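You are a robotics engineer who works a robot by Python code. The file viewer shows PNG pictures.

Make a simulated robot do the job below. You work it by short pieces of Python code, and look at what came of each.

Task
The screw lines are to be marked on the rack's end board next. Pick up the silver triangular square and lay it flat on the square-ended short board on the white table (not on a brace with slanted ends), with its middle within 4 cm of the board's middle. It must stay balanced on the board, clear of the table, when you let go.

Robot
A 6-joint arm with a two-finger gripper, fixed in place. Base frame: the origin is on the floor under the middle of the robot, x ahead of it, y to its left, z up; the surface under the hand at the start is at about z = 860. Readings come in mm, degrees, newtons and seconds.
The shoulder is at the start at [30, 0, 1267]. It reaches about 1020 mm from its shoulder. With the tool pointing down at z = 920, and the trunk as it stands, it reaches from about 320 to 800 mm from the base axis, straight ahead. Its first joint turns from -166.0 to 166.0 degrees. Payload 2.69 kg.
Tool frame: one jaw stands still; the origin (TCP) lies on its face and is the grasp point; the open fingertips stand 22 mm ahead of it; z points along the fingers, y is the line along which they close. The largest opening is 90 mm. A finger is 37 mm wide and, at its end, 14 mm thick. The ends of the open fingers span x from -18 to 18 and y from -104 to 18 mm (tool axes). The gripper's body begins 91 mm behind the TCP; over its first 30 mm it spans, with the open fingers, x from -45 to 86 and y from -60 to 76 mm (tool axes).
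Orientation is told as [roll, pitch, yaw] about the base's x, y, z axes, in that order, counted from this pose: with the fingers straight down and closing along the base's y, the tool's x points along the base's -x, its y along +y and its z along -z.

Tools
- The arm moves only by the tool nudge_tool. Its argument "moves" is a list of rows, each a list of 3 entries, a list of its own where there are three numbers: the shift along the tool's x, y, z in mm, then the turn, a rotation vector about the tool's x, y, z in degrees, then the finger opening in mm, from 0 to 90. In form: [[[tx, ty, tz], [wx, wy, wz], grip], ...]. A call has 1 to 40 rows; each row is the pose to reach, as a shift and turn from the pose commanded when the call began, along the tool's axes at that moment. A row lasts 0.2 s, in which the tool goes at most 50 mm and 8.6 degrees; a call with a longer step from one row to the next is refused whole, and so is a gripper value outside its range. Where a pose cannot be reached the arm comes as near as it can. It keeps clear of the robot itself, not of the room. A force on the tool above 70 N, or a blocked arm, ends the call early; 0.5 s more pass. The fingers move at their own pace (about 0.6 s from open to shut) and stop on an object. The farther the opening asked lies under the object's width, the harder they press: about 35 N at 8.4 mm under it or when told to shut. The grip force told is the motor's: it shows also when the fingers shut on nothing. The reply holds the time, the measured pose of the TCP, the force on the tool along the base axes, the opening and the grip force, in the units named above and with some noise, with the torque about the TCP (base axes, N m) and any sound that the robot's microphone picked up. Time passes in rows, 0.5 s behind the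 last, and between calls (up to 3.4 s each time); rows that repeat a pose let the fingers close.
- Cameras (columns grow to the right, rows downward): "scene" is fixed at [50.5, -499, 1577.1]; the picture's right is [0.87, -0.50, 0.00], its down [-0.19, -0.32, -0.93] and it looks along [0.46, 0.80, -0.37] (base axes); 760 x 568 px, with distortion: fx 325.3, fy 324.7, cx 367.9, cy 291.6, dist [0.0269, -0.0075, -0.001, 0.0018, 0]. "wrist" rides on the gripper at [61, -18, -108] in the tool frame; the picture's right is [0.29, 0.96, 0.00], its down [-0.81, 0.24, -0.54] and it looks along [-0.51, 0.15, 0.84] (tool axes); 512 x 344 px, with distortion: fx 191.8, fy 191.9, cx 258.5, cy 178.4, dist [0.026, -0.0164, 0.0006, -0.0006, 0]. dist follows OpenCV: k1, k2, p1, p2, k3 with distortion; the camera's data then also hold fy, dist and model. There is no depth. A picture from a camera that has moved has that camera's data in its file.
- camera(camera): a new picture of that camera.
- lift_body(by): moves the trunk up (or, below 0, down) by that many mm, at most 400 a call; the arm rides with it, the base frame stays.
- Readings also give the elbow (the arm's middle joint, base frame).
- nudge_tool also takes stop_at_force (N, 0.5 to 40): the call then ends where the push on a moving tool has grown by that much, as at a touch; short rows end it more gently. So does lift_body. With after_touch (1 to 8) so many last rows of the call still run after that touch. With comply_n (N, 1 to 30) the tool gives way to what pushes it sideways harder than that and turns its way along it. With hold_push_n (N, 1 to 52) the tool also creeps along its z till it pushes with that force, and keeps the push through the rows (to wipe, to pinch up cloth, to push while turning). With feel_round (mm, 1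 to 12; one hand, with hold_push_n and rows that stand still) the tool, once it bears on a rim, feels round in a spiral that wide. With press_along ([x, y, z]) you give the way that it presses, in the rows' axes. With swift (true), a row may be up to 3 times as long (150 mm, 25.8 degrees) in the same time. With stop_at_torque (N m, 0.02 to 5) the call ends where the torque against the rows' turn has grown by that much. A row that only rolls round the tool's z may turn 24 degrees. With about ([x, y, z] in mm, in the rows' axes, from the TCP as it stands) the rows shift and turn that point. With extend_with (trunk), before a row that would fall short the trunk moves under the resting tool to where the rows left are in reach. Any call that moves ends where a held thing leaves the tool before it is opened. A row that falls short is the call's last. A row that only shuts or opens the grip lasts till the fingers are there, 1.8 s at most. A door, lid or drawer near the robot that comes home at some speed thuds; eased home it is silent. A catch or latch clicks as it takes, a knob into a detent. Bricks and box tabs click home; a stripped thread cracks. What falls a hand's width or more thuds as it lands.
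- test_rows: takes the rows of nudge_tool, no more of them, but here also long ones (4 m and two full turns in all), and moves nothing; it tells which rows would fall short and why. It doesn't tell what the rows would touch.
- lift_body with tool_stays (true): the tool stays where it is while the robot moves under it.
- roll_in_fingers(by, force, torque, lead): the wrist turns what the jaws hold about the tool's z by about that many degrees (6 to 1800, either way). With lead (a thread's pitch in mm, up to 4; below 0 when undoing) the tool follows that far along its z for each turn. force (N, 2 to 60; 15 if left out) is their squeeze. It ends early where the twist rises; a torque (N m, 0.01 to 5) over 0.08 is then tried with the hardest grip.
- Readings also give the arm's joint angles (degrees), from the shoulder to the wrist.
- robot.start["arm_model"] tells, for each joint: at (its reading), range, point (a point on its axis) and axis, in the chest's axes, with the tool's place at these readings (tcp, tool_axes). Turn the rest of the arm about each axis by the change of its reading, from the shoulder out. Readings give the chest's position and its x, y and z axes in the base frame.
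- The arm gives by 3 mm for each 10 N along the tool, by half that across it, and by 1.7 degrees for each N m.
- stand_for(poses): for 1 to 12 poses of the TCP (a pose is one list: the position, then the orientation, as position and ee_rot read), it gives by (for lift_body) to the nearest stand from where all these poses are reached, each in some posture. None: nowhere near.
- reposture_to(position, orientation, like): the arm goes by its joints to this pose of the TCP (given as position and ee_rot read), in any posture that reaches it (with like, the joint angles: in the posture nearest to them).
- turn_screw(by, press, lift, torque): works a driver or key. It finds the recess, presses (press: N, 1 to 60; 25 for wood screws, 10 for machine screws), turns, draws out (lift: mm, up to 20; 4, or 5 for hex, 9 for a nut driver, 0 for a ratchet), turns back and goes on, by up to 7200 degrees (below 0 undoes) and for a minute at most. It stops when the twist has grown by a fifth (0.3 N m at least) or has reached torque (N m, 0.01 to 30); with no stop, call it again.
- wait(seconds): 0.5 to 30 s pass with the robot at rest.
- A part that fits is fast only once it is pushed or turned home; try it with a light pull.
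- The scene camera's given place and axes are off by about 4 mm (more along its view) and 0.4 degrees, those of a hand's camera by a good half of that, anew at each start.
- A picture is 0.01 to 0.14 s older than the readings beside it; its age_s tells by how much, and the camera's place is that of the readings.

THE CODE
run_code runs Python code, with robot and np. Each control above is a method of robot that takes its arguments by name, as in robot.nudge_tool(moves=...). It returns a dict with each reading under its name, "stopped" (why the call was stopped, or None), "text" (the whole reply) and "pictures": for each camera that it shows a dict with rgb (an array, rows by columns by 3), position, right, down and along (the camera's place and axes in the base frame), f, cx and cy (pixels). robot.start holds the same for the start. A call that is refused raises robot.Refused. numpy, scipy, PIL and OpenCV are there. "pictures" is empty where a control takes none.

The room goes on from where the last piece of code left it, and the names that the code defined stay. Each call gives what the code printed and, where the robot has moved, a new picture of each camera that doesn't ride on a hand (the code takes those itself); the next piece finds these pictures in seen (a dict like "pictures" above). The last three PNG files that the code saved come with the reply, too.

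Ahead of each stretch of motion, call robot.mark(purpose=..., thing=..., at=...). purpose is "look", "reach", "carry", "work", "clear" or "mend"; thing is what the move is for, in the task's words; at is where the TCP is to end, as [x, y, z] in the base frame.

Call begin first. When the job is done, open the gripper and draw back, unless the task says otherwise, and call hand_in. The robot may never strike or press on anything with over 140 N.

Request:
begin()

```text
The code runs in /workdir/runs/start0.
clock: 0.0
position: [360.8, 245.1, 1114.9]
ee_rot: [-0.1, 0.1, -0.1]
ft_force: [0.0, 0.4, 0.5]
moment: [-0.05, 0.05, -0.02]
finger_gap: 90.2
grip_force: 0.0
joint angles: [-36.7, 18.1, 0.0, 127.3, 0.0, 34.6, 36.7]
elbow: [163.0, 101.9, 1640.2]
trunk travel left (down, up): [-336.0, 204.0]
chest position: [2.5, 1.4, 1266.5]
chest axes: [[1.0, -0.0002, -0.002], [0.0002, 1.0, -0.0012], [0.002, 0.0012, 1.0]]
at 0 s; pictures: scene
```

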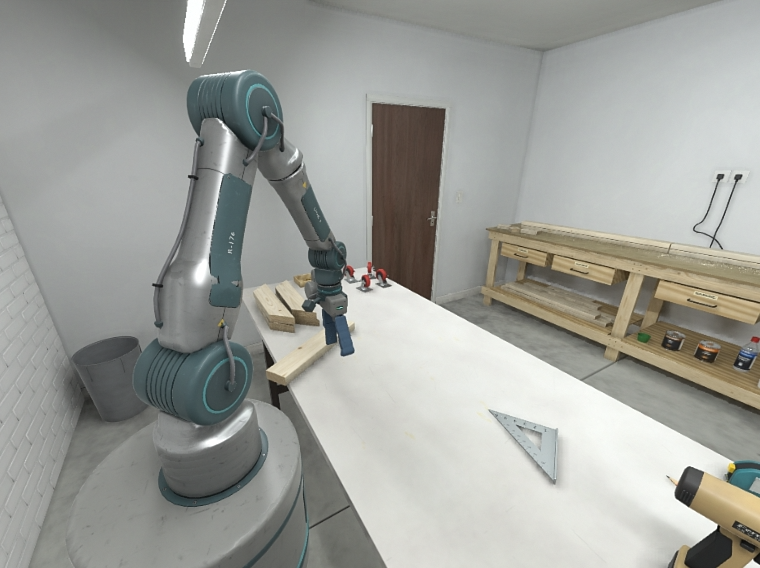

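```python
from PIL import Image
import cv2
print(robot.start.keys())
print(robot.start['text'])
print(robot.start['arm_model'])
s=robot.camera(camera='scene'); w=robot.camera(camera='wrist')
S0=s['pictures']['scene']; W0=w['pictures']['wrist']
for p in (S0,W0): print({k:v for k,v in p.items() if k!='rgb'})
def crop(p,box,sc,name):
    im=Image.fromarray(p['rgb']).crop(box); im=im.resize((im.width*sc,im.height*sc),Image.BICUBIC); im.save(name)
crop(S0,(470,390,590,500),8,'sq.png')
crop(S0,(230,250,410,410),6,'bd.png')
crop(W0,(0,0,512,344),2,'w.png')
```

```text
dict_keys(['stopped', 'text', 'clock', 'position', 'ee_rot', 'ft_force', 'moment', 'finger_gap', 'grip_force', 'joint angles', 'elbow', 'trunk travel left (down, up)', 'chest position', 'chest axes', 'pictures', 'arm_model'])
clock: 0.0
position: [360.8, 245.1, 1114.9]
ee_rot: [-0.1, 0.1, -0.1]
ft_force: [0.0, 0.4, 0.5]
moment: [-0.05, 0.05, -0.02]
finger_gap: 90.2
grip_force: 0.0
joint angles: [-36.7, 18.1, 0.0, 127.3, 0.0, 34.6, 36.7]
elbow: [163.0, 101.9, 1640.2]
trunk travel left (down, up): [-336.0, 204.0]
chest position: [2.5, 1.4, 1266.5]
chest axes: [[1.0, -0.0002, -0.002], [0.0002, 1.0, -0.0012], [0.002, 0.0012, 1.0]]
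{'at': [-36.68, 18.09, 0.0, 127.31, -0.05, 34.56, 36.72], 'range': [[-164.0, 164.0], [-84.0, 118.0], [0.0, 0.0], [2.0, 147.0], [-164.0, 164.0], [-115.0, 115.0], [-172.0, 172.0]], 'point': [[27.8, -1.3, -172.4], [27.4, -1.5, 0.7], [57.5, 20.9, 116.5], [157.9, 95.7, 374.4], [238.7, 155.9, 298.4], [355.1, 242.5, 89.2], [355.3, 242.6, 19.2]], 'axis': [[0.002, 0.0012, -1.0], [-0.5973, 0.802, -0.0003], [0.0, 0.0, 0.0], [-0.5973, 0.802, -0.0003], [0.4571, 0.3401, -0.8218], [-0.5978, 0.8016, -0.0007], [0.0029, 0.0012, -1.0]], 'slides': [False, False, False, False, False, False, False], 'tcp': [355.7, 242.8, -148.8], 'tool_axes': [[-1.0, 0.0001, -0.0029], [0.0001, 1.0, 0.0012], [0.0029, 0.0012, -1.0]]}
{'position': array([  50.5, -499. , 1577.1]), 'right': array([ 0.8676, -0.4972,  0.    ]), 'down': array([-0.1858, -0.3243, -0.9275]), 'along': array([ 0.4612,  0.8047, -0.3738]), 'f': 325.3, 'cx': 367.9, 'cy': 291.6, 'fy': 324.7, 'dist': array([ 0.0269, -0.0075, -0.001 ,  0.0018,  0.    ]), 'model': 'radial', 'age_s': 0.115}
{'position': array([ 299.4,  227.9, 1222.9]), 'right': array([-0.2881,  0.9576, -0.001 ]), 'down': array([0.8094, 0.2441, 0.5343]), 'along': array([ 0.5118,  0.153 , -0.8453]), 'f': 191.8, 'cx': 258.5, 'cy': 178.4, 'fy': 191.9, 'dist': array([ 0.026 , -0.0164,  0.0006, -0.0006,  0.    ]), 'model': 'radial', 'age_s': 0.119}
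at 0 s; pictures: sq.png, bd.png, w.png
```

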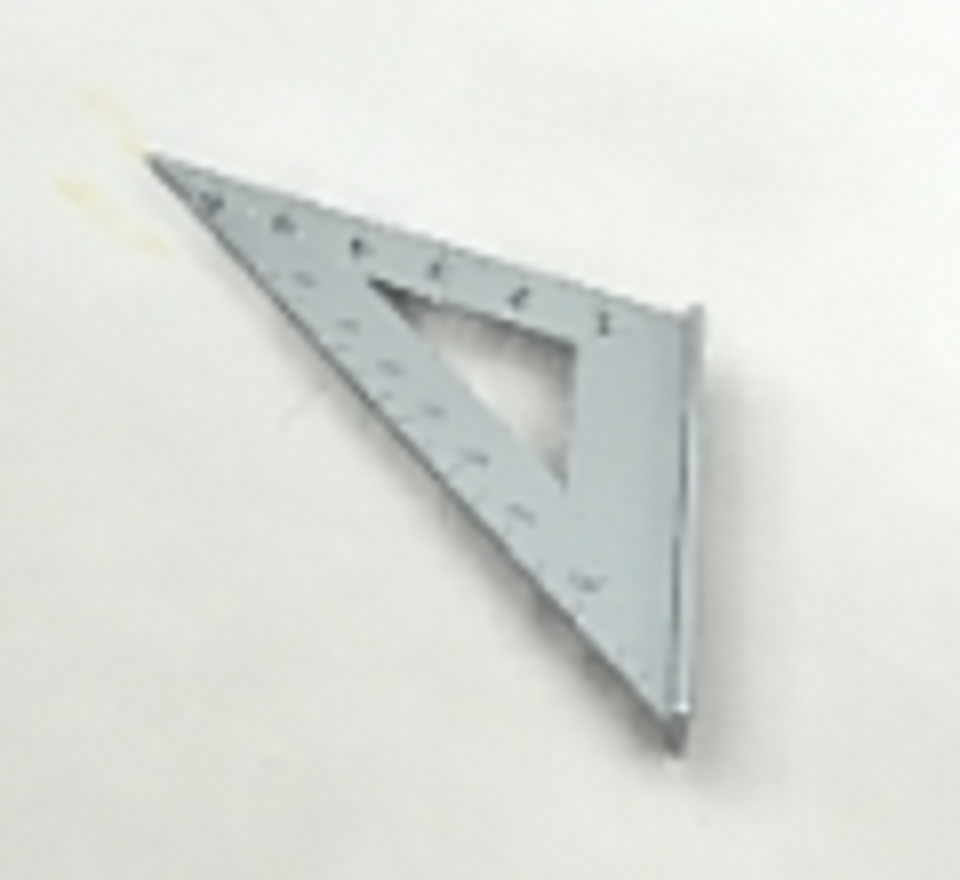

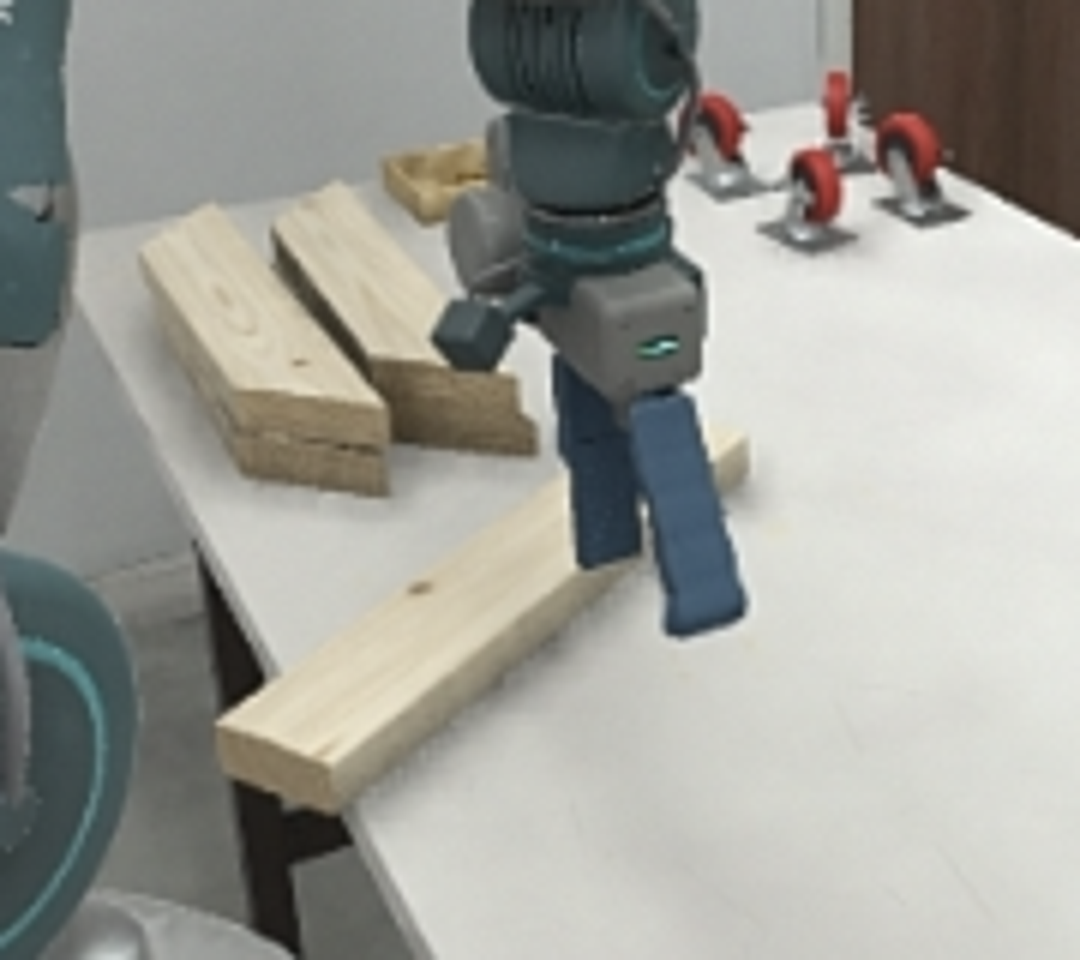

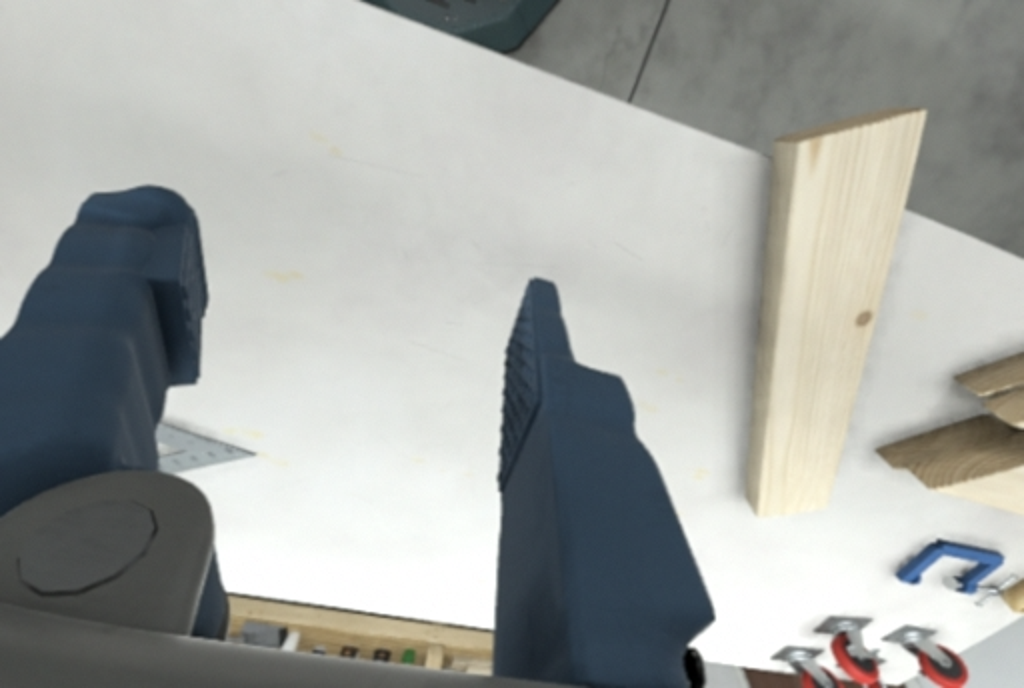

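```python
def ray(p,uv):
    K=np.array([[p['f'],0,p['cx']],[0,p['fy'],p['cy']],[0,0,1]])
    x,y=cv2.undistortPoints(np.array([[uv]],float),K,p['dist'])[0,0]
    d=p['right']*x+p['down']*y+p['along']; return p['position'],d/np.linalg.norm(d)
def onz(p,uv,z):
    o,d=ray(p,uv); return o+d*(z-o[2])/d[2]
def proj(p,X):
    X=np.atleast_2d(X)-p['position']; c=np.c_[X@p['right'],X@p['down'],X@p['along']]
    K=np.array([[p['f'],0,p['cx']],[0,p['fy'],p['cy']],[0,0,1]])
    return cv2.projectPoints(c,np.zeros(3),np.zeros(3),K,p['dist'])[0][:,0]
def tri(*obs):
    A=np.zeros((3,3));b=np.zeros(3);rs=[ray(p,uv) for p,uv in obs]
    for o,d in rs:
        M=np.eye(3)-np.outer(d,d);A+=M;b+=M@o
    X=np.linalg.solve(A,b)
    return X,[np.linalg.norm(np.cross(X-o,d)) for o,d in rs]
def uc(box,sc,x,y): return (box[0]+(x+.5)/sc-.5, box[1]+(y+.5)/sc-.5)
np.set_printoptions(precision=1,suppress=True)
sq=lambda x,y:uc((470,390),8,x,y); bd=lambda x,y:uc((230,250),6,x,y); ww=lambda x,y:uc((0,0),2,x,y)
print('tip',tri((S0,sq(145,155)),(W0,ww(258,454))))
for n,a,b in [('near R top',bd(332,768),ww(797,142)),('near L top',bd(217,722),ww(927,109)),('far R top',bd(748,436),ww(757,516)),('near R bot',bd(335,812),ww(775,141)),('far R bot',bd(748,474),ww(747,497)),('knot',bd(420,588),ww(864,318))]:
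    print(n,tri((S0,a),(W0,b)))
for z in (898,):
  for q in [(797,142),(927,109),(757,516),(829,508)]: print(onz(W0,ww(*q),z))
for n,q,z in [('tip',(145,155),862),('fence far top',(697,305),880),('fence near top',(682,710),880),('fence near bot',(678,757),860),('hole',(368,280),866),('hole',(578,345),870),('hole',(566,490),870)]:
    print(n,onz(S0,sq(*q),z))
crop(W0,(350,30,512,290),4,'w1.png')
crop(S0,(535,420,575,490),14,'sq2.png')
```

```text
tip (array([764. ,  10.5, 862.8]), [np.float64(3.7360903366877243), np.float64(3.736090336687611)])
near R top (array([258.8, 427.7, 899.6]), [np.float64(1.1172965783925433), np.float64(1.1172965783924687)])
near L top (array([213.5, 501.7, 901.1]), [np.float64(1.1282150809185671), np.float64(1.128215080918643)])
far R top (array([650.4, 673.6, 894.5]), [np.float64(2.095590542695473), np.float64(2.0955905426953225)])
near R bot (array([258.8, 430.7, 867.3]), [np.float64(0.6510913918358671), np.float64(0.6510913918358171)])
far R bot (array([653.2, 679.9, 859.3]), [np.float64(1.2121312469741266), np.float64(1.212131246974213)])
knot (array([360. , 572.7, 907.3]), [np.float64(0.7875882086828762), np.float64(0.7875882086829068)])
[257.6 429.4 898. ]
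[211.8 505.5 898. ]
[643.8 666.  898. ]
[601.8 746.  898. ]
tip [770.1  13.6 862. ]
fence far top [ 860.3 -144.2  880. ]
fence near top [ 705.9 -235.7  880. ]
fence near bot [ 708.9 -236.8  860. ]
hole [785.3 -72.7 866. ]
hole [ 818.5 -130.1  870. ]
hole [ 758.5 -166.   870. ]
at 0 s; pictures: w1.png, sq2.png
```

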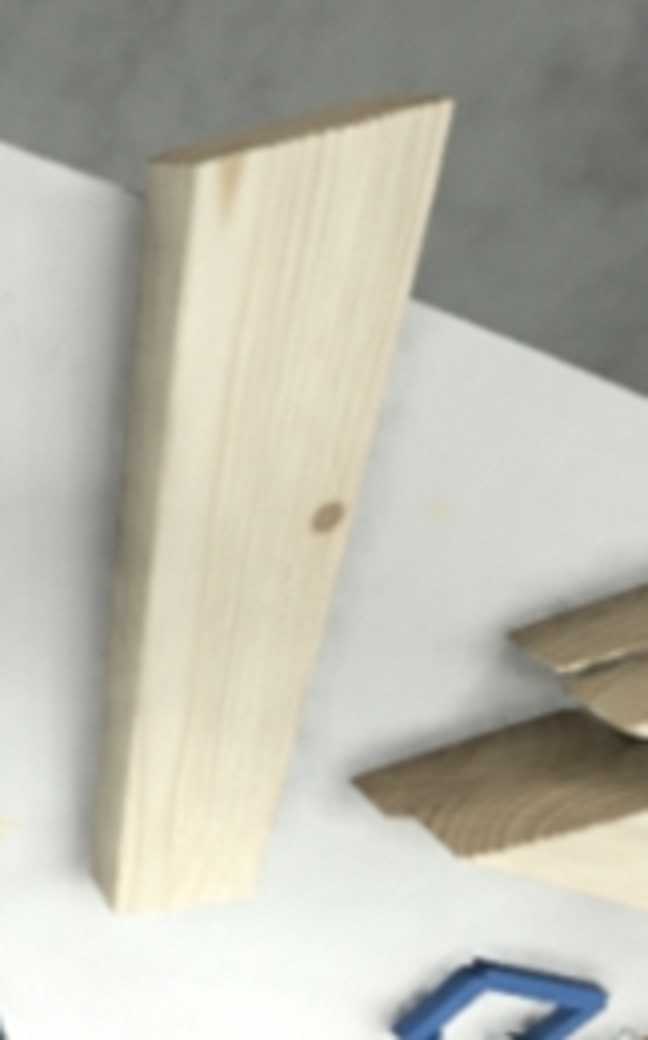

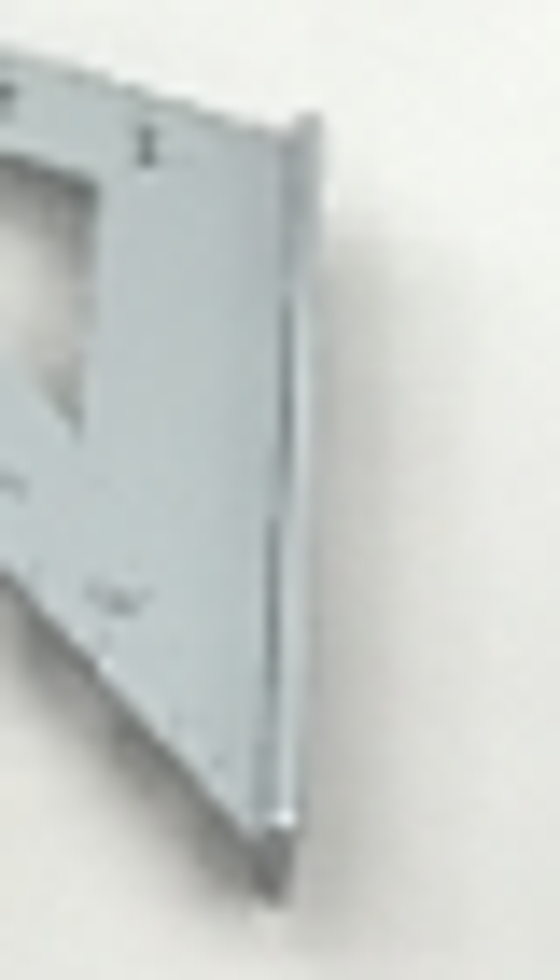

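```python
from scipy.spatial.transform import Rotation as Rot
R0=np.diag([-1.,1,-1])
def Rof(e): return Rot.from_euler('xyz',e,degrees=True).as_matrix()@R0
def Eof(R): return Rot.from_matrix(R@R0).as_euler('xyz',degrees=True)
A=np.array([860.3,-144.2]);B=np.array([705.9,-235.7]);u=(A-B)/np.linalg.norm(A-B);n=np.array([-u[1],u[0]])
print(np.linalg.norm(A-B),np.degrees(np.arctan2(u[1],u[0])))
P=np.array(robot.start['position']);R=Rof(robot.start['ee_rot'])
def row(P,R,p,Rn,g): return [list(map(float,R.T@(np.array(p)-P))),list(map(float,Rot.from_matrix(R.T@Rn).as_rotvec(degrees=True))),float(g)]
for s_ in (70,80,90,100,110):
    g=A-u*s_+n*3
    print(s_,g,np.linalg.norm(g))
    print('  ',robot.stand_for(poses=[[g[0],g[1],895,0,0,30.7],[g[0],g[1],940,0,0,30.7],[450,530,925,0,0,31.5]])['text'])
    print('  ',robot.test_rows(moves=[row(P,R,[g[0],g[1],950],Rof([0,0,30.7]),40),row(P,R,[g[0],g[1],893],Rof([0,0,30.7]),40)])['text'])
crop(W0,(0,70,380,344),3,'w1.png')
crop(S0,(300,280,370,365),12,'g.png')
```

```text
179.4759315340082 30.65168513819736
70 [ 798.6 -177.3] 817.9981008293557
   by: None
   would fall short: row 1, 2 (row 1: the arm is stretched; short by 8.0 mm and 0.0 degrees; no clear posture reaches the last pose from here; it does with the tool turned by [15.0, -26.0, 0.0] degrees about the base axes; with extend_with the robot looks for a place from which the rows are in reach)
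80 [ 789.9 -182.4] 810.7337335402798
   by: None
   would fall short: row 2 (row 2: the arm is stretched; short by 38.0 mm and 0.0 degrees; the last pose is in reach with the trunk moved by -50.0 mm; with extend_with the robot looks for a place from which the rows are in reach)
90 [ 781.3 -187.5] 803.5281453937315
   by: None
   every row is in reach
100 [ 772.7 -192.6] 796.3829318736172
   by: None
   every row is in reach
110 [ 764.1 -197.7] 789.2997326233848
   by: None
   every row is in reach
at 0 s; pictures: scene, w1.png, g.png
```

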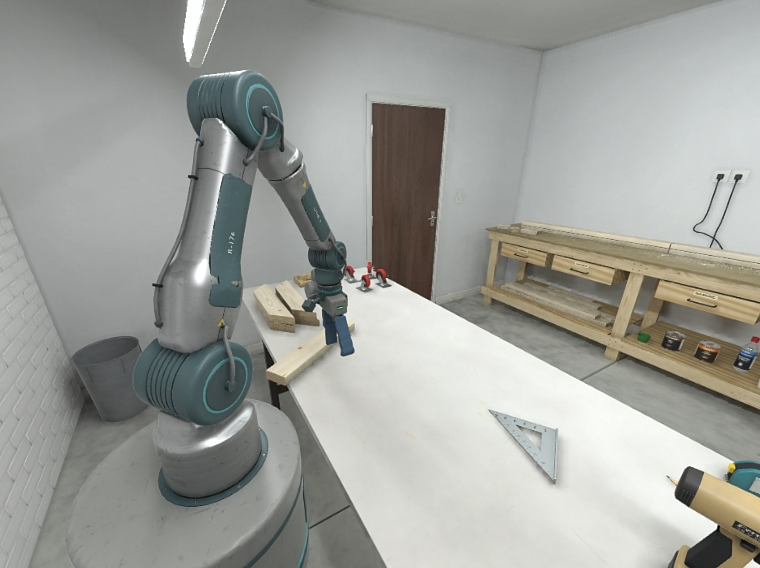

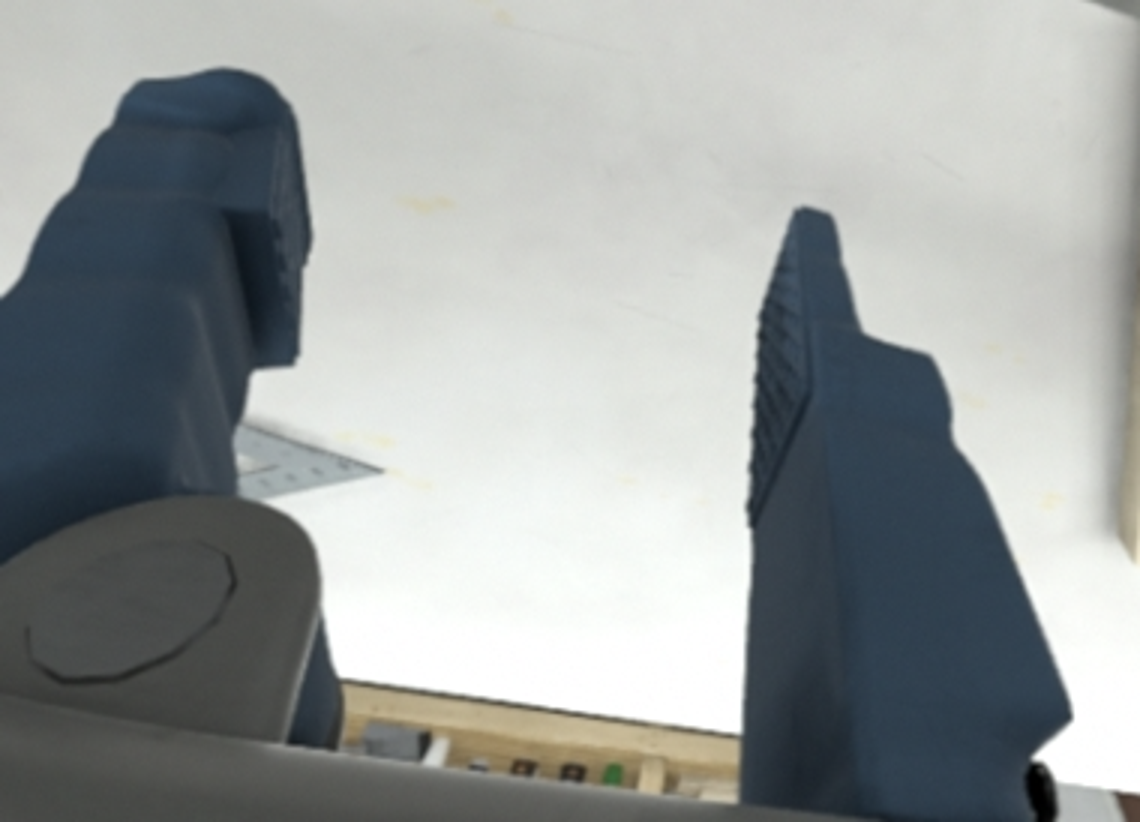

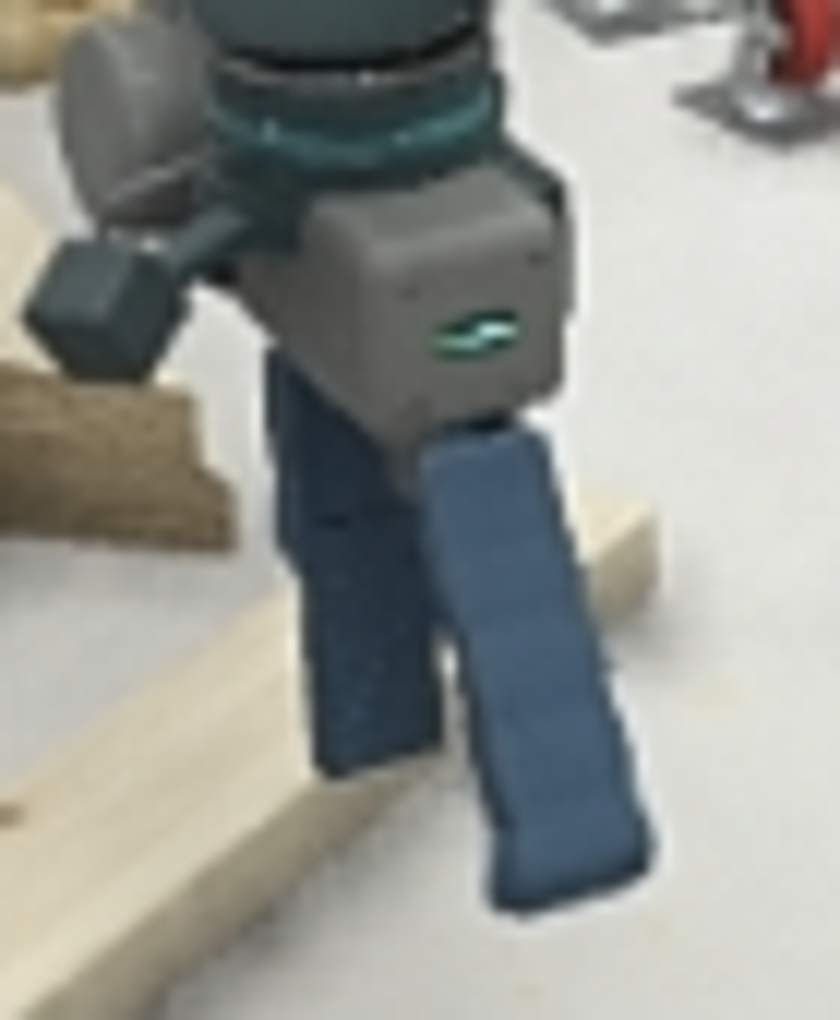

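```python
from scipy.spatial.transform import Slerp
last=robot.start
def path(p,Rn,g0,g1,step=42,nmin=3):
    P=np.array(last['position']);R=Rof(last['ee_rot']);p=np.array(p,float)
    ang=np.degrees(Rot.from_matrix(R.T@Rn).magnitude())
    N=int(max(nmin,np.ceil(1.5*np.linalg.norm(p-P)/step),np.ceil(1.5*ang/7.5)))
    sl=Slerp([0,1],Rot.from_matrix([R,Rn]));rows=[]
    for i in range(1,N+1):
        t=i/N;t=t*t*(3-2*t)
        rows.append(row(P,R,P+(p-P)*t,sl(t).as_matrix(),g0+(g1-g0)*t))
    return rows
g=A-u*100+n*10
tgt=[g[0],g[1],935]
rows=path(tgt,Rof([0,0,30.7]),90,24)
for i,r in enumerate(rows): r[2]=float(max(24,90-6*(i+1)))
print(len(rows),robot.test_rows(moves=rows)['text'])
robot.mark(purpose='reach',thing='silver triangular square',at=[float(g[0]),float(g[1]),895.])
last=robot.nudge_tool(moves=rows);print(last['text'])
W1=robot.camera(camera='wrist')['pictures']['wrist'];S1=robot.camera(camera='scene')['pictures']['scene']
crop(W1,(0,0,512,344),2,'w.png');crop(S1,(470,370,620,500),7,'sq.png')
```

```text
23 every row is in reach
clock: 5.8
position: [770.5, -185.5, 936.9]
ee_rot: [0.1, -0.1, 30.8]
ft_force: [0.1, 0.8, -0.2]
moment: [-0.01, 0.01, 0.01]
finger_gap: 23.3
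grip_force: 0.1
joint angles: [14.1, 77.8, 0.0, 39.3, 0.3, 62.6, -45.1]
elbow: [424.9, -98.6, 1314.4]
joints allow a turn about the tool's z of: [210.0, -120.0]
trunk travel left (down, up): [-336.0, 204.0]
chest position: [6.4, -2.3, 1266.9]
chest axes: [[1.0, 0.0, -0.0044], [0.0, 1.0, 0.001], [0.0044, -0.001, 1.0]]
at 6 s; pictures: scene, w.png, sq.png
```

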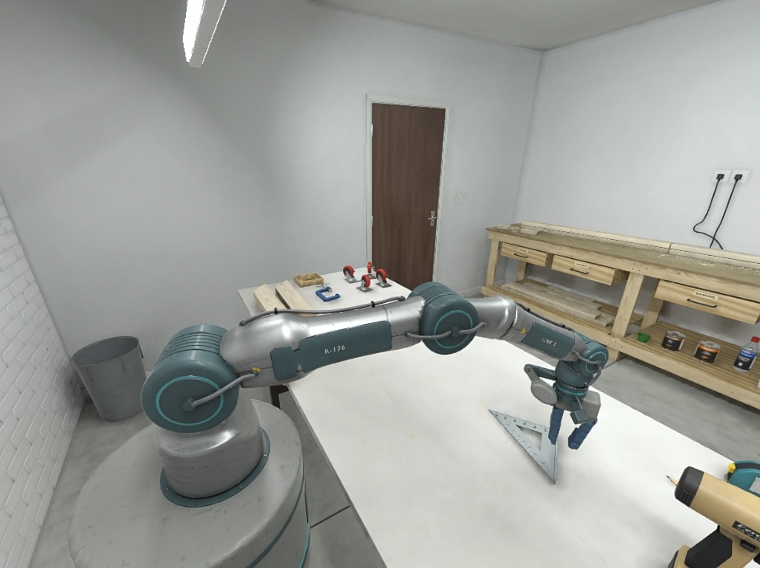

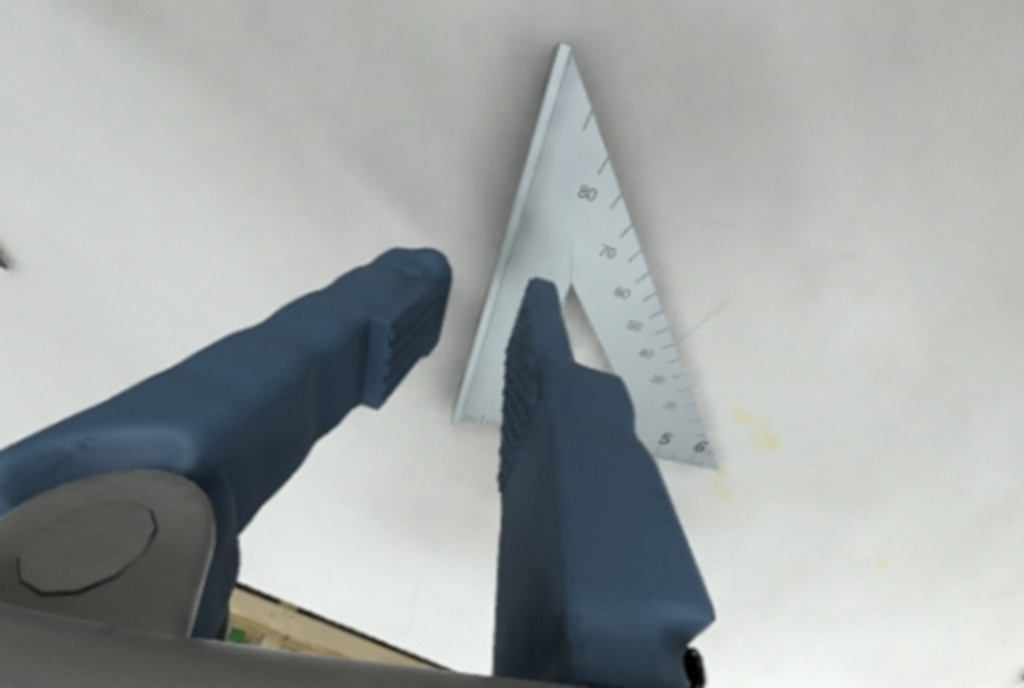

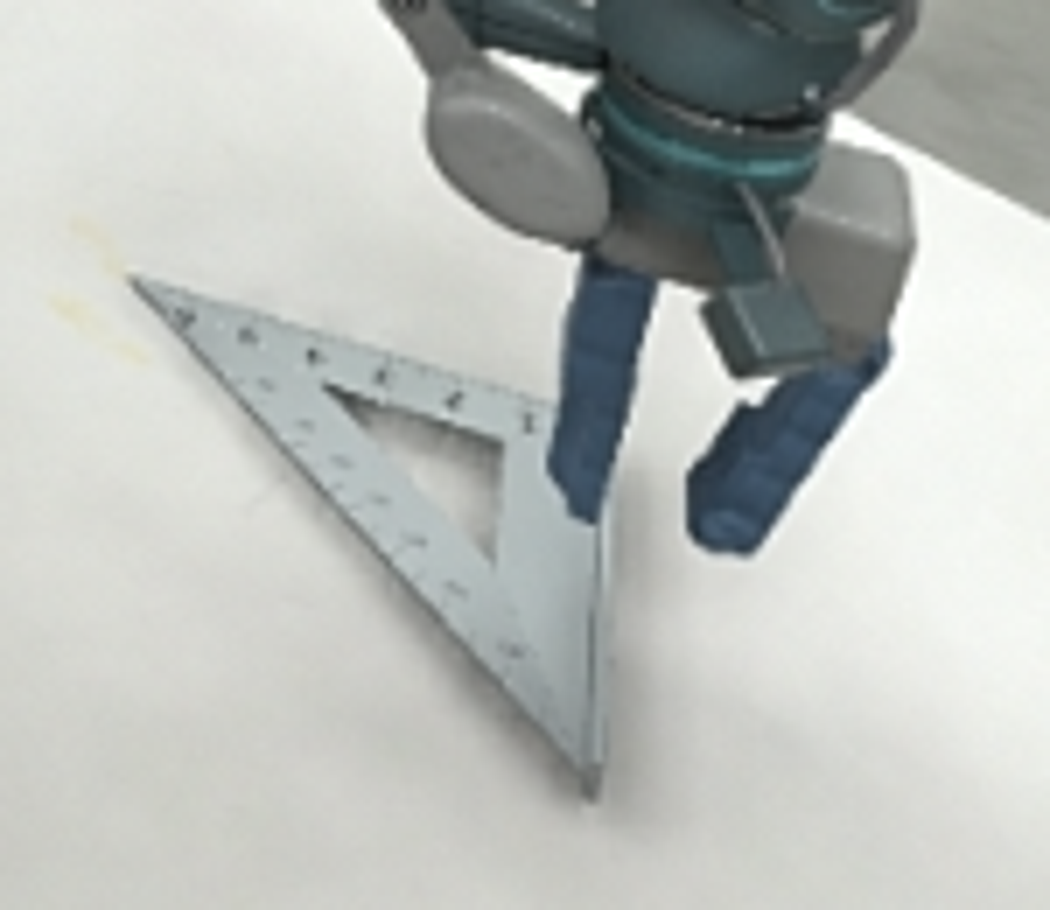

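```python
crop(W1,(160,100,320,260),6,'w1.png')
crop(W1,(255,10,315,70),14,'w2.png')
crop(S1,(540,405,605,490),12,'g.png')
P1=np.array(last['position']);R1=Rof(last['ee_rot'])
T=lambda X:R1.T@(X-P1)
print({k:v for k,v in W1.items() if k!='rgb'})
for nme,a,b in [('tip',sq(145,155),ww(720,469)),('fence far top',sq(697,305),ww(456,423)),('fence near top',sq(680,710),ww(564,44)),('hole',sq(566,490),ww(571,285))]:
    X,e=tri((S0,a),(W1,b));print(nme,X,e[0],T(X))
```

```text
{'position': array([ 726. , -231.8, 1044.3]), 'right': array([-0.7,  0.7,  0. ]), 'down': array([0.6, 0.6, 0.5]), 'along': array([ 0.4,  0.4, -0.8]), 'f': 191.8, 'cx': 258.5, 'cy': 178.4, 'fy': 191.9, 'dist': array([ 0., -0.,  0., -0.,  0.]), 'model': 'radial', 'age_s': 0.13}
tip [762.2   7.8 869.2] 0.6310473479099796 [-91.7 170.2  68.2]
fence far top [ 838.6 -154.   898.4] 0.3794088758348704 [-74.6  -7.9  38.6]
fence near top [ 702.7 -235.4  882.5] 0.9892230652580948 [83.9 -8.2 54.2]
hole [ 753.4 -166.5  875.7] 1.9921050463229242 [ 5.1 25.  61.2]
at 6 s; pictures: w1.png, w2.png, g.png
```

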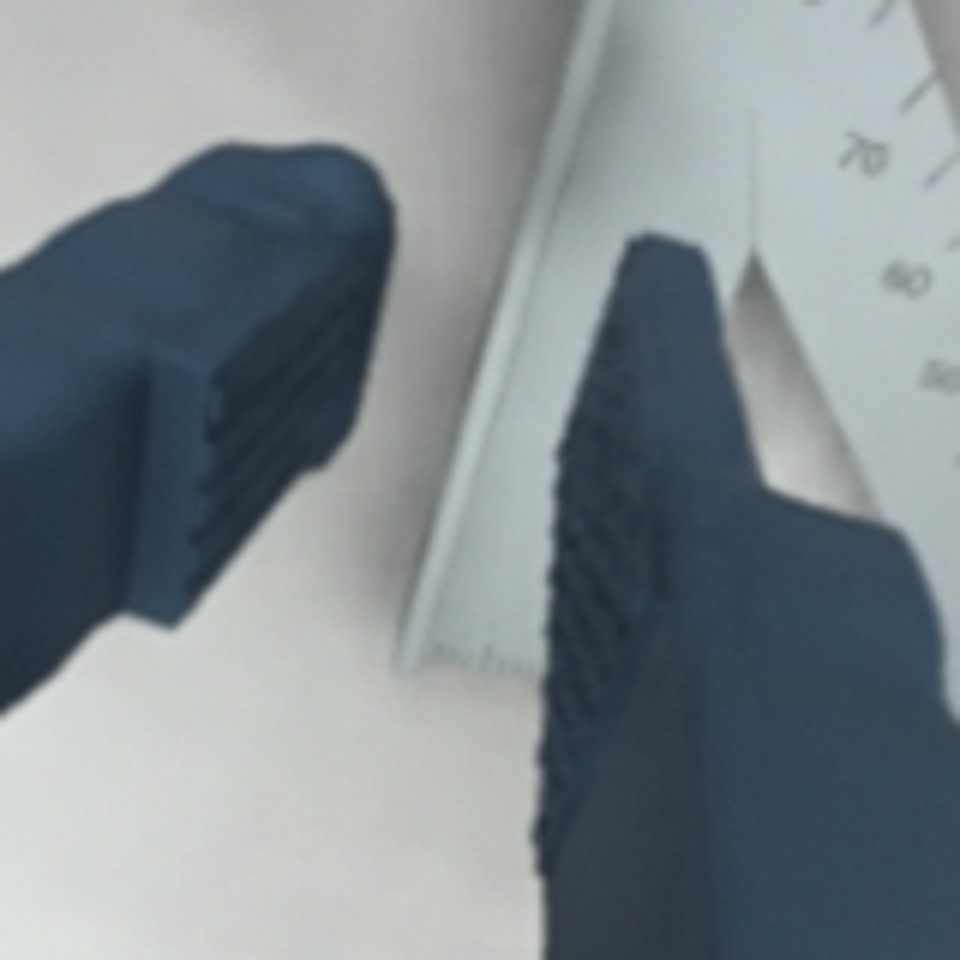

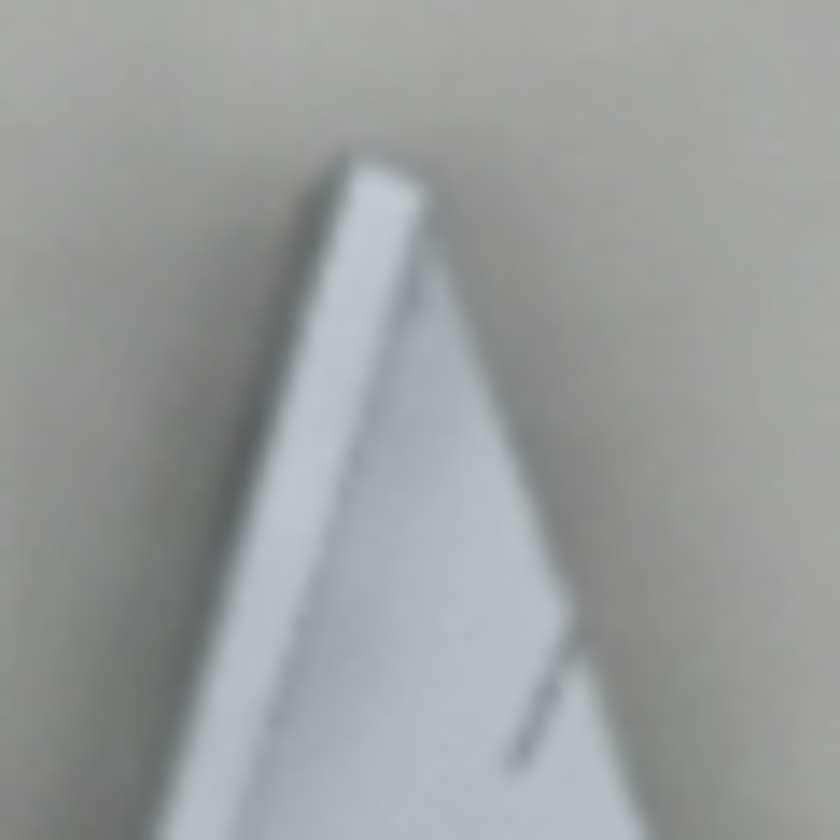

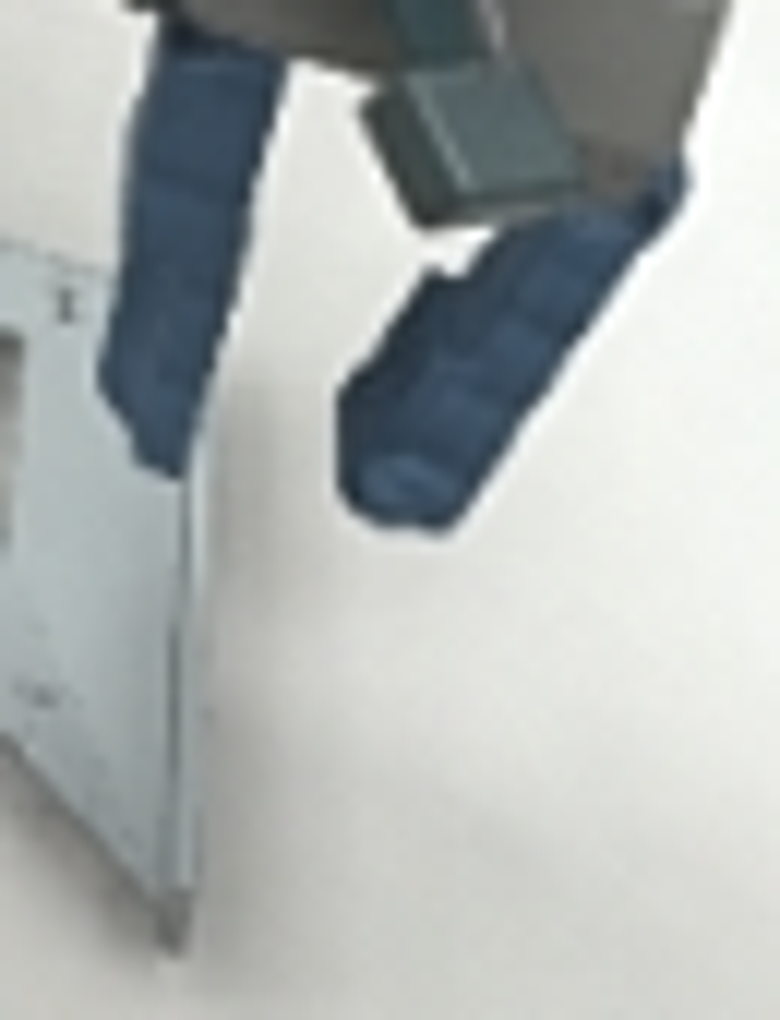

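```python
def toolray(p,uv,P,R):
    o,d=ray(p,uv);return R.T@(o-P),R.T@d
def onx(p,uv,x,P=P1,R=R1,ax=0):
    o,d=toolray(p,uv,P,R);return o+d*(x-o[ax])/d[ax]
w1=lambda x,y:uc((160,100),6,x,y); w2=lambda x,y:uc((255,10),14,x,y)
for nme,q in [('fix tip in',(630,238)),('fix tip out',(703,248)),('fix step',(765,485)),('fix step out',(900,530)),('fix pad top',(668,590)),('mov tip in',(385,225)),('mov tip',(365,160)),('mov tip2',(330,143)),('mov out',(225,142)),('mov pad top',(215,370))]:
    print(nme,onx(W1,w1(*q),18),onx(W1,w1(*q),14),onx(W1,w1(*q),0,ax=1))
for nme,q in [('fix far tip',(557,455)),('fix far pad top',(535,870)),('mov far tip',(355,430)),('mov far pad top',(178,628))]:
    print(nme,onx(W1,w1(*q),-18),onx(W1,w1(*q),-14),onx(W1,w1(*q),0,ax=1))
print('hinge',onx(W1,ww(88,548),20),onx(W1,ww(88,548),28))
for z in (878,882,886):
  print(z,[T(onz(W1,q,z)) for q in (w2(355,158),w2(430,188),w1(393,668),w1(415,672))])
print('tip',T(onz(W1,ww(720,469),865)))
# overlay in scene
im=Image.fromarray(S1['rgb']).crop((540,405,605,490)).resize((780,1020),Image.BICUBIC);a=np.array(im)
for y in (0,-23,-37):
  for z in (0,22,30):
    pts=(proj(S1,[P1+R1@np.array([x,y,z]) for x in (-18,18)])-[540,405]+.5)*12
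    cv2.line(a,tuple(pts[0].astype(int)),tuple(pts[1].astype(int)),{0:(0,255,0),22:(255,0,0),30:(255,160,0)}[z],1);cv2.circle(a,tuple(pts[1].astype(int)),4,{0:(0,255,0),22:(255,0,0),30:(255,160,0)}[z],-1)
Image.fromarray(a).save('g.png')
```

```text
fix tip in [18.   0.8 14.6] [14.   2.4 25.8] [19.9  0.   9.2]
fix tip out [18.   9.7 18.2] [14.  12.1 29.6] [ 34.    0.  -27.9]
fix step [ 18.   10.6 -31.3] [ 14.   13.2 -24.3] [ 35.    0.  -60.9]
fix step out [ 18.   21.9 -32.9] [ 14.   25.4 -26. ] [ 42.8   0.  -75.1]
fix pad top [ 18.    1.6 -47.9] [ 14.    3.2 -42.5] [ 21.7   0.  -53. ]
mov tip in [ 18.  -24.5  -1. ] [ 14.  -25.2   8.8] [ 157.5    0.  -340.7]
mov tip [ 18.  -29.1  15. ] [ 14.  -30.2  26.2] [ 121.6    0.  -275.1]
mov tip2 [ 18.  -33.2  17. ] [ 14.  -34.7  28.4] [ 106.4    0.  -234.8]
mov out [ 18.  -42.2   8.6] [ 14.  -44.6  19.2] [  90.6    0.  -184.2]
mov pad top [ 18.  -31.4 -35. ] [ 14.  -32.7 -28.4] [ 112.1    0.  -191. ]
fix far tip [-18.    2.2  25.2] [-14.    1.3  18.5] [-8.7  0.   9.6]
fix far pad top [-18.    2.1 -42.5] [-14.    1.1 -45.8] [ -9.2   0.  -49.7]
mov far tip [-18.  -24.3  18.9] [-14.  -23.9  12.5] [ 241.1    0.  -391.8]
mov far pad top [-18.  -33.9 -22.9] [-14.  -33.  -27.2] [ 140.2    0.  -190.8]
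hinge [ 20.  -43.5 -88. ] [ 28.  -38.4 -91.7]
878 [array([84.4, -8.4, 58.7]), array([84.4, -4.5, 58.7]), array([-93.6, -10. ,  59. ]), array([-93.5,  -5.7,  59.1])]
882 [array([83.8, -8.6, 54.7]), array([83.8, -4.8, 54.7]), array([-89.9, -10.2,  55. ]), array([-89.7,  -6. ,  55. ])]
886 [array([83.3, -8.8, 50.7]), array([83.3, -5.1, 50.7]), array([-86.2, -10.3,  51. ]), array([-86. ,  -6.3,  51. ])]
tip [-94.5 174.   72.4]
at 6 s; pictures: g.png
```

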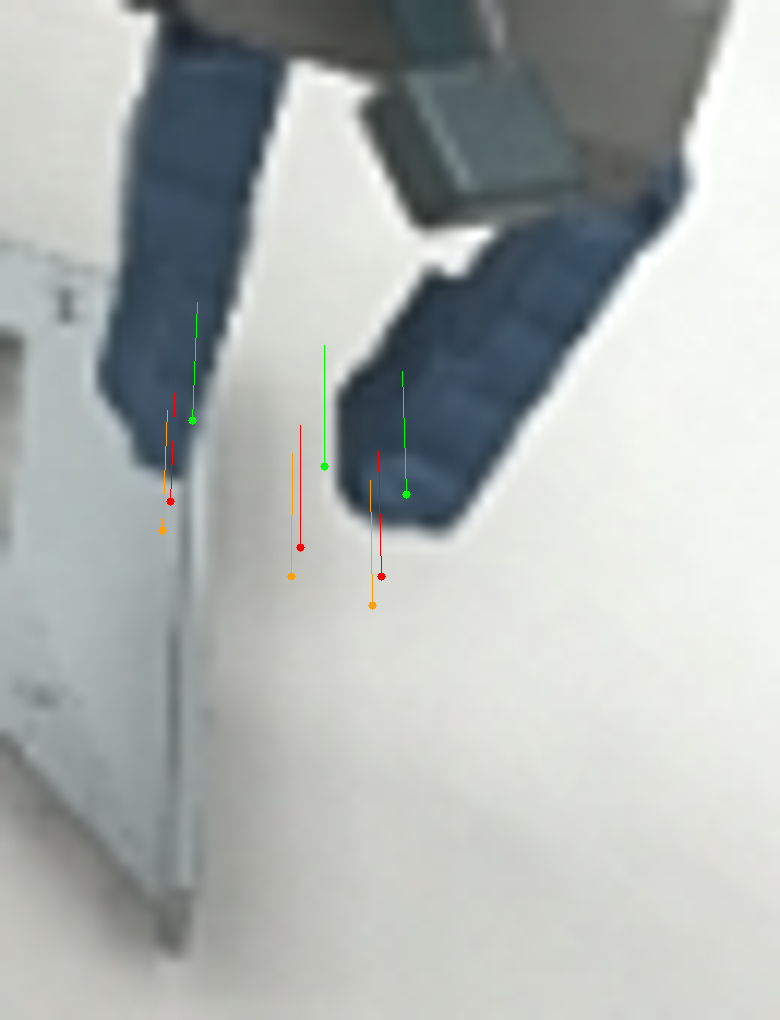

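```python
print('tip W0W1',tri((W0,uc((0,70),3,388,470)),(W1,ww(720,469))))
print('stain',tri((W0,uc((0,70),3,380,441)),(W1,ww(765,438))), tri((W0,uc((0,70),3,380,441)),(W1,ww(765,438)),(S0,sq(80,192))))
print('tip 3',tri((W0,uc((0,70),3,388,470)),(W1,ww(720,469)),(S0,sq(145,155))))
for z in (869,872,875):
    print(z,'wrist hole near',T(onz(W1,w1(753,250),z)),'hyp',T(onz(W1,w1(880,520),z)),'side',T(onz(W1,w1(732,305),z)))
    print('   scene',[T(onz(S0,sq(*q),z+dz)) for q,dz in (((566,490),0),((578,345),0),((368,280),-3),((682,710),10),((697,305),10),((145,155),-7))])
for x in (-34,-38,-42):
    p=P1+R1@np.array([x,30,0]);p[2]=884
    print(p,np.linalg.norm(p[:2]),robot.test_rows(moves=path(p,Rof([0,0,30.5]),24,46,step=15))['text'])
```

```text
tip W0W1 (array([760.8,  12.2, 862.6]), [np.float64(2.884452163682482), np.float64(2.884452163682733)])
stain (array([726.6,   7.1, 861.5]), [np.float64(2.1547904529357362), np.float64(2.154790452935395)]) (array([727.3,   7.7, 863.3]), [np.float64(3.918647977894595), np.float64(0.9016856194734189), np.float64(3.5649666517084944)])
tip 3 (array([762.5,  11.1, 864.1]), [np.float64(4.867047524758715), np.float64(1.5915370901439079), np.float64(3.963194461241922)])
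869 wrist hole near [ 2.7 28.  67.9] hyp [-40.1  69.7  68.1] side [-7.3 28.2 68. ]
   scene [array([-0.7, 22.6, 67.9]), array([-70.6,  22.8,  68.1]), array([-70.3,  89.2,  71.2]), array([ 80.3, -10.3,  57.7]), array([-99.4, -10.7,  58.1]), array([-101.5,  171.1,   75.4])]
872 wrist hole near [ 3.7 27.3 64.9] hyp [-38.4  68.2  65.1] side [-6.1 27.4 65. ]
   scene [array([ 2.6, 23. , 64.9]), array([-67.1,  23.1,  65.1]), array([-66.7,  89.3,  68.2]), array([83.3, -9.8, 54.7]), array([-95.7, -10.2,  55. ]), array([-97.8, 170.8,  72.4])]
875 wrist hole near [ 4.7 26.5 61.9] hyp [-36.7  66.7  62.1] side [-5.  26.6 62. ]
   scene [array([ 5.9, 23.3, 61.9]), array([-63.5,  23.4,  62.1]), array([-63.2,  89.3,  65.2]), array([86.3, -9.3, 51.7]), array([-91.9,  -9.8,  52. ]), array([-94.1, 170.5,  69.4])]
[ 784.3 -142.3  884. ] 797.1510814608355 every row is in reach
[ 787.8 -140.3  884. ] 800.1703539573225 every row is in reach
[ 791.2 -138.2  884. ] 803.1981971672473 every row is in reach
at 6 s; pictures: scene
```

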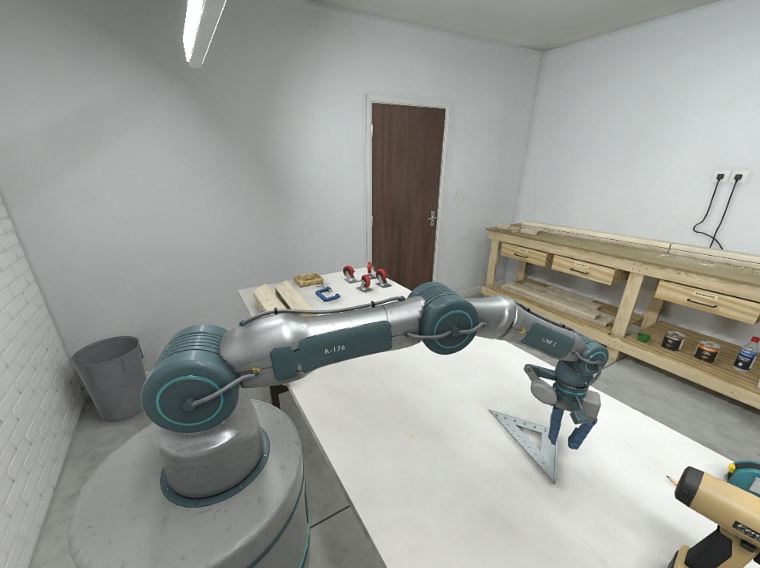

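```python
G=P1+R1@np.array([-40,29.5,0]);G[2]=885;RG=Rof([0,0,30.4])
rows=[]
for tl,tz,gp in [(.15,.03,36),(.5,.18,48),(.85,.5,48),(1,.85,48),(1,1,48)]:
    p=P1+(G-P1)*tl;p[2]=P1[2]+(904-P1[2])*tz
    rows.append(row(P1,R1,p,RG,gp))
robot.mark(purpose='reach',thing='silver triangular square',at=G.tolist())
last=robot.nudge_tool(moves=rows);print(last['text'],G)
W2=robot.camera(camera='wrist')['pictures']['wrist'];S2=robot.camera(camera='scene')['pictures']['scene']
crop(W2,(0,0,512,344),2,'w.png');crop(W2,(160,60,340,240),6,'w1.png');crop(S2,(470,370,620,500),7,'sq.png')
```

```text
clock: 8.0
position: [787.6, -141.5, 903.2]
ee_rot: [0.2, -0.2, 30.3]
ft_force: [0.2, 0.5, -0.9]
moment: [0.03, 0.0, -0.04]
finger_gap: 47.4
grip_force: 0.2
joint angles: [10.6, 85.1, 0.0, 29.1, 0.3, 65.6, -41.1]
elbow: [430.1, -75.4, 1259.9]
joints allow a turn about the tool's z of: [210.0, -130.0]
trunk travel left (down, up): [-336.0, 204.0]
chest position: [6.4, -2.0, 1266.9]
chest axes: [[1.0, 0.0, -0.0044], [0.0, 1.0, 0.0008], [0.0044, -0.0008, 1.0]] [ 789.8 -139.7  885. ]
at 8 s; pictures: scene, w.png, w1.png, sq.png
```

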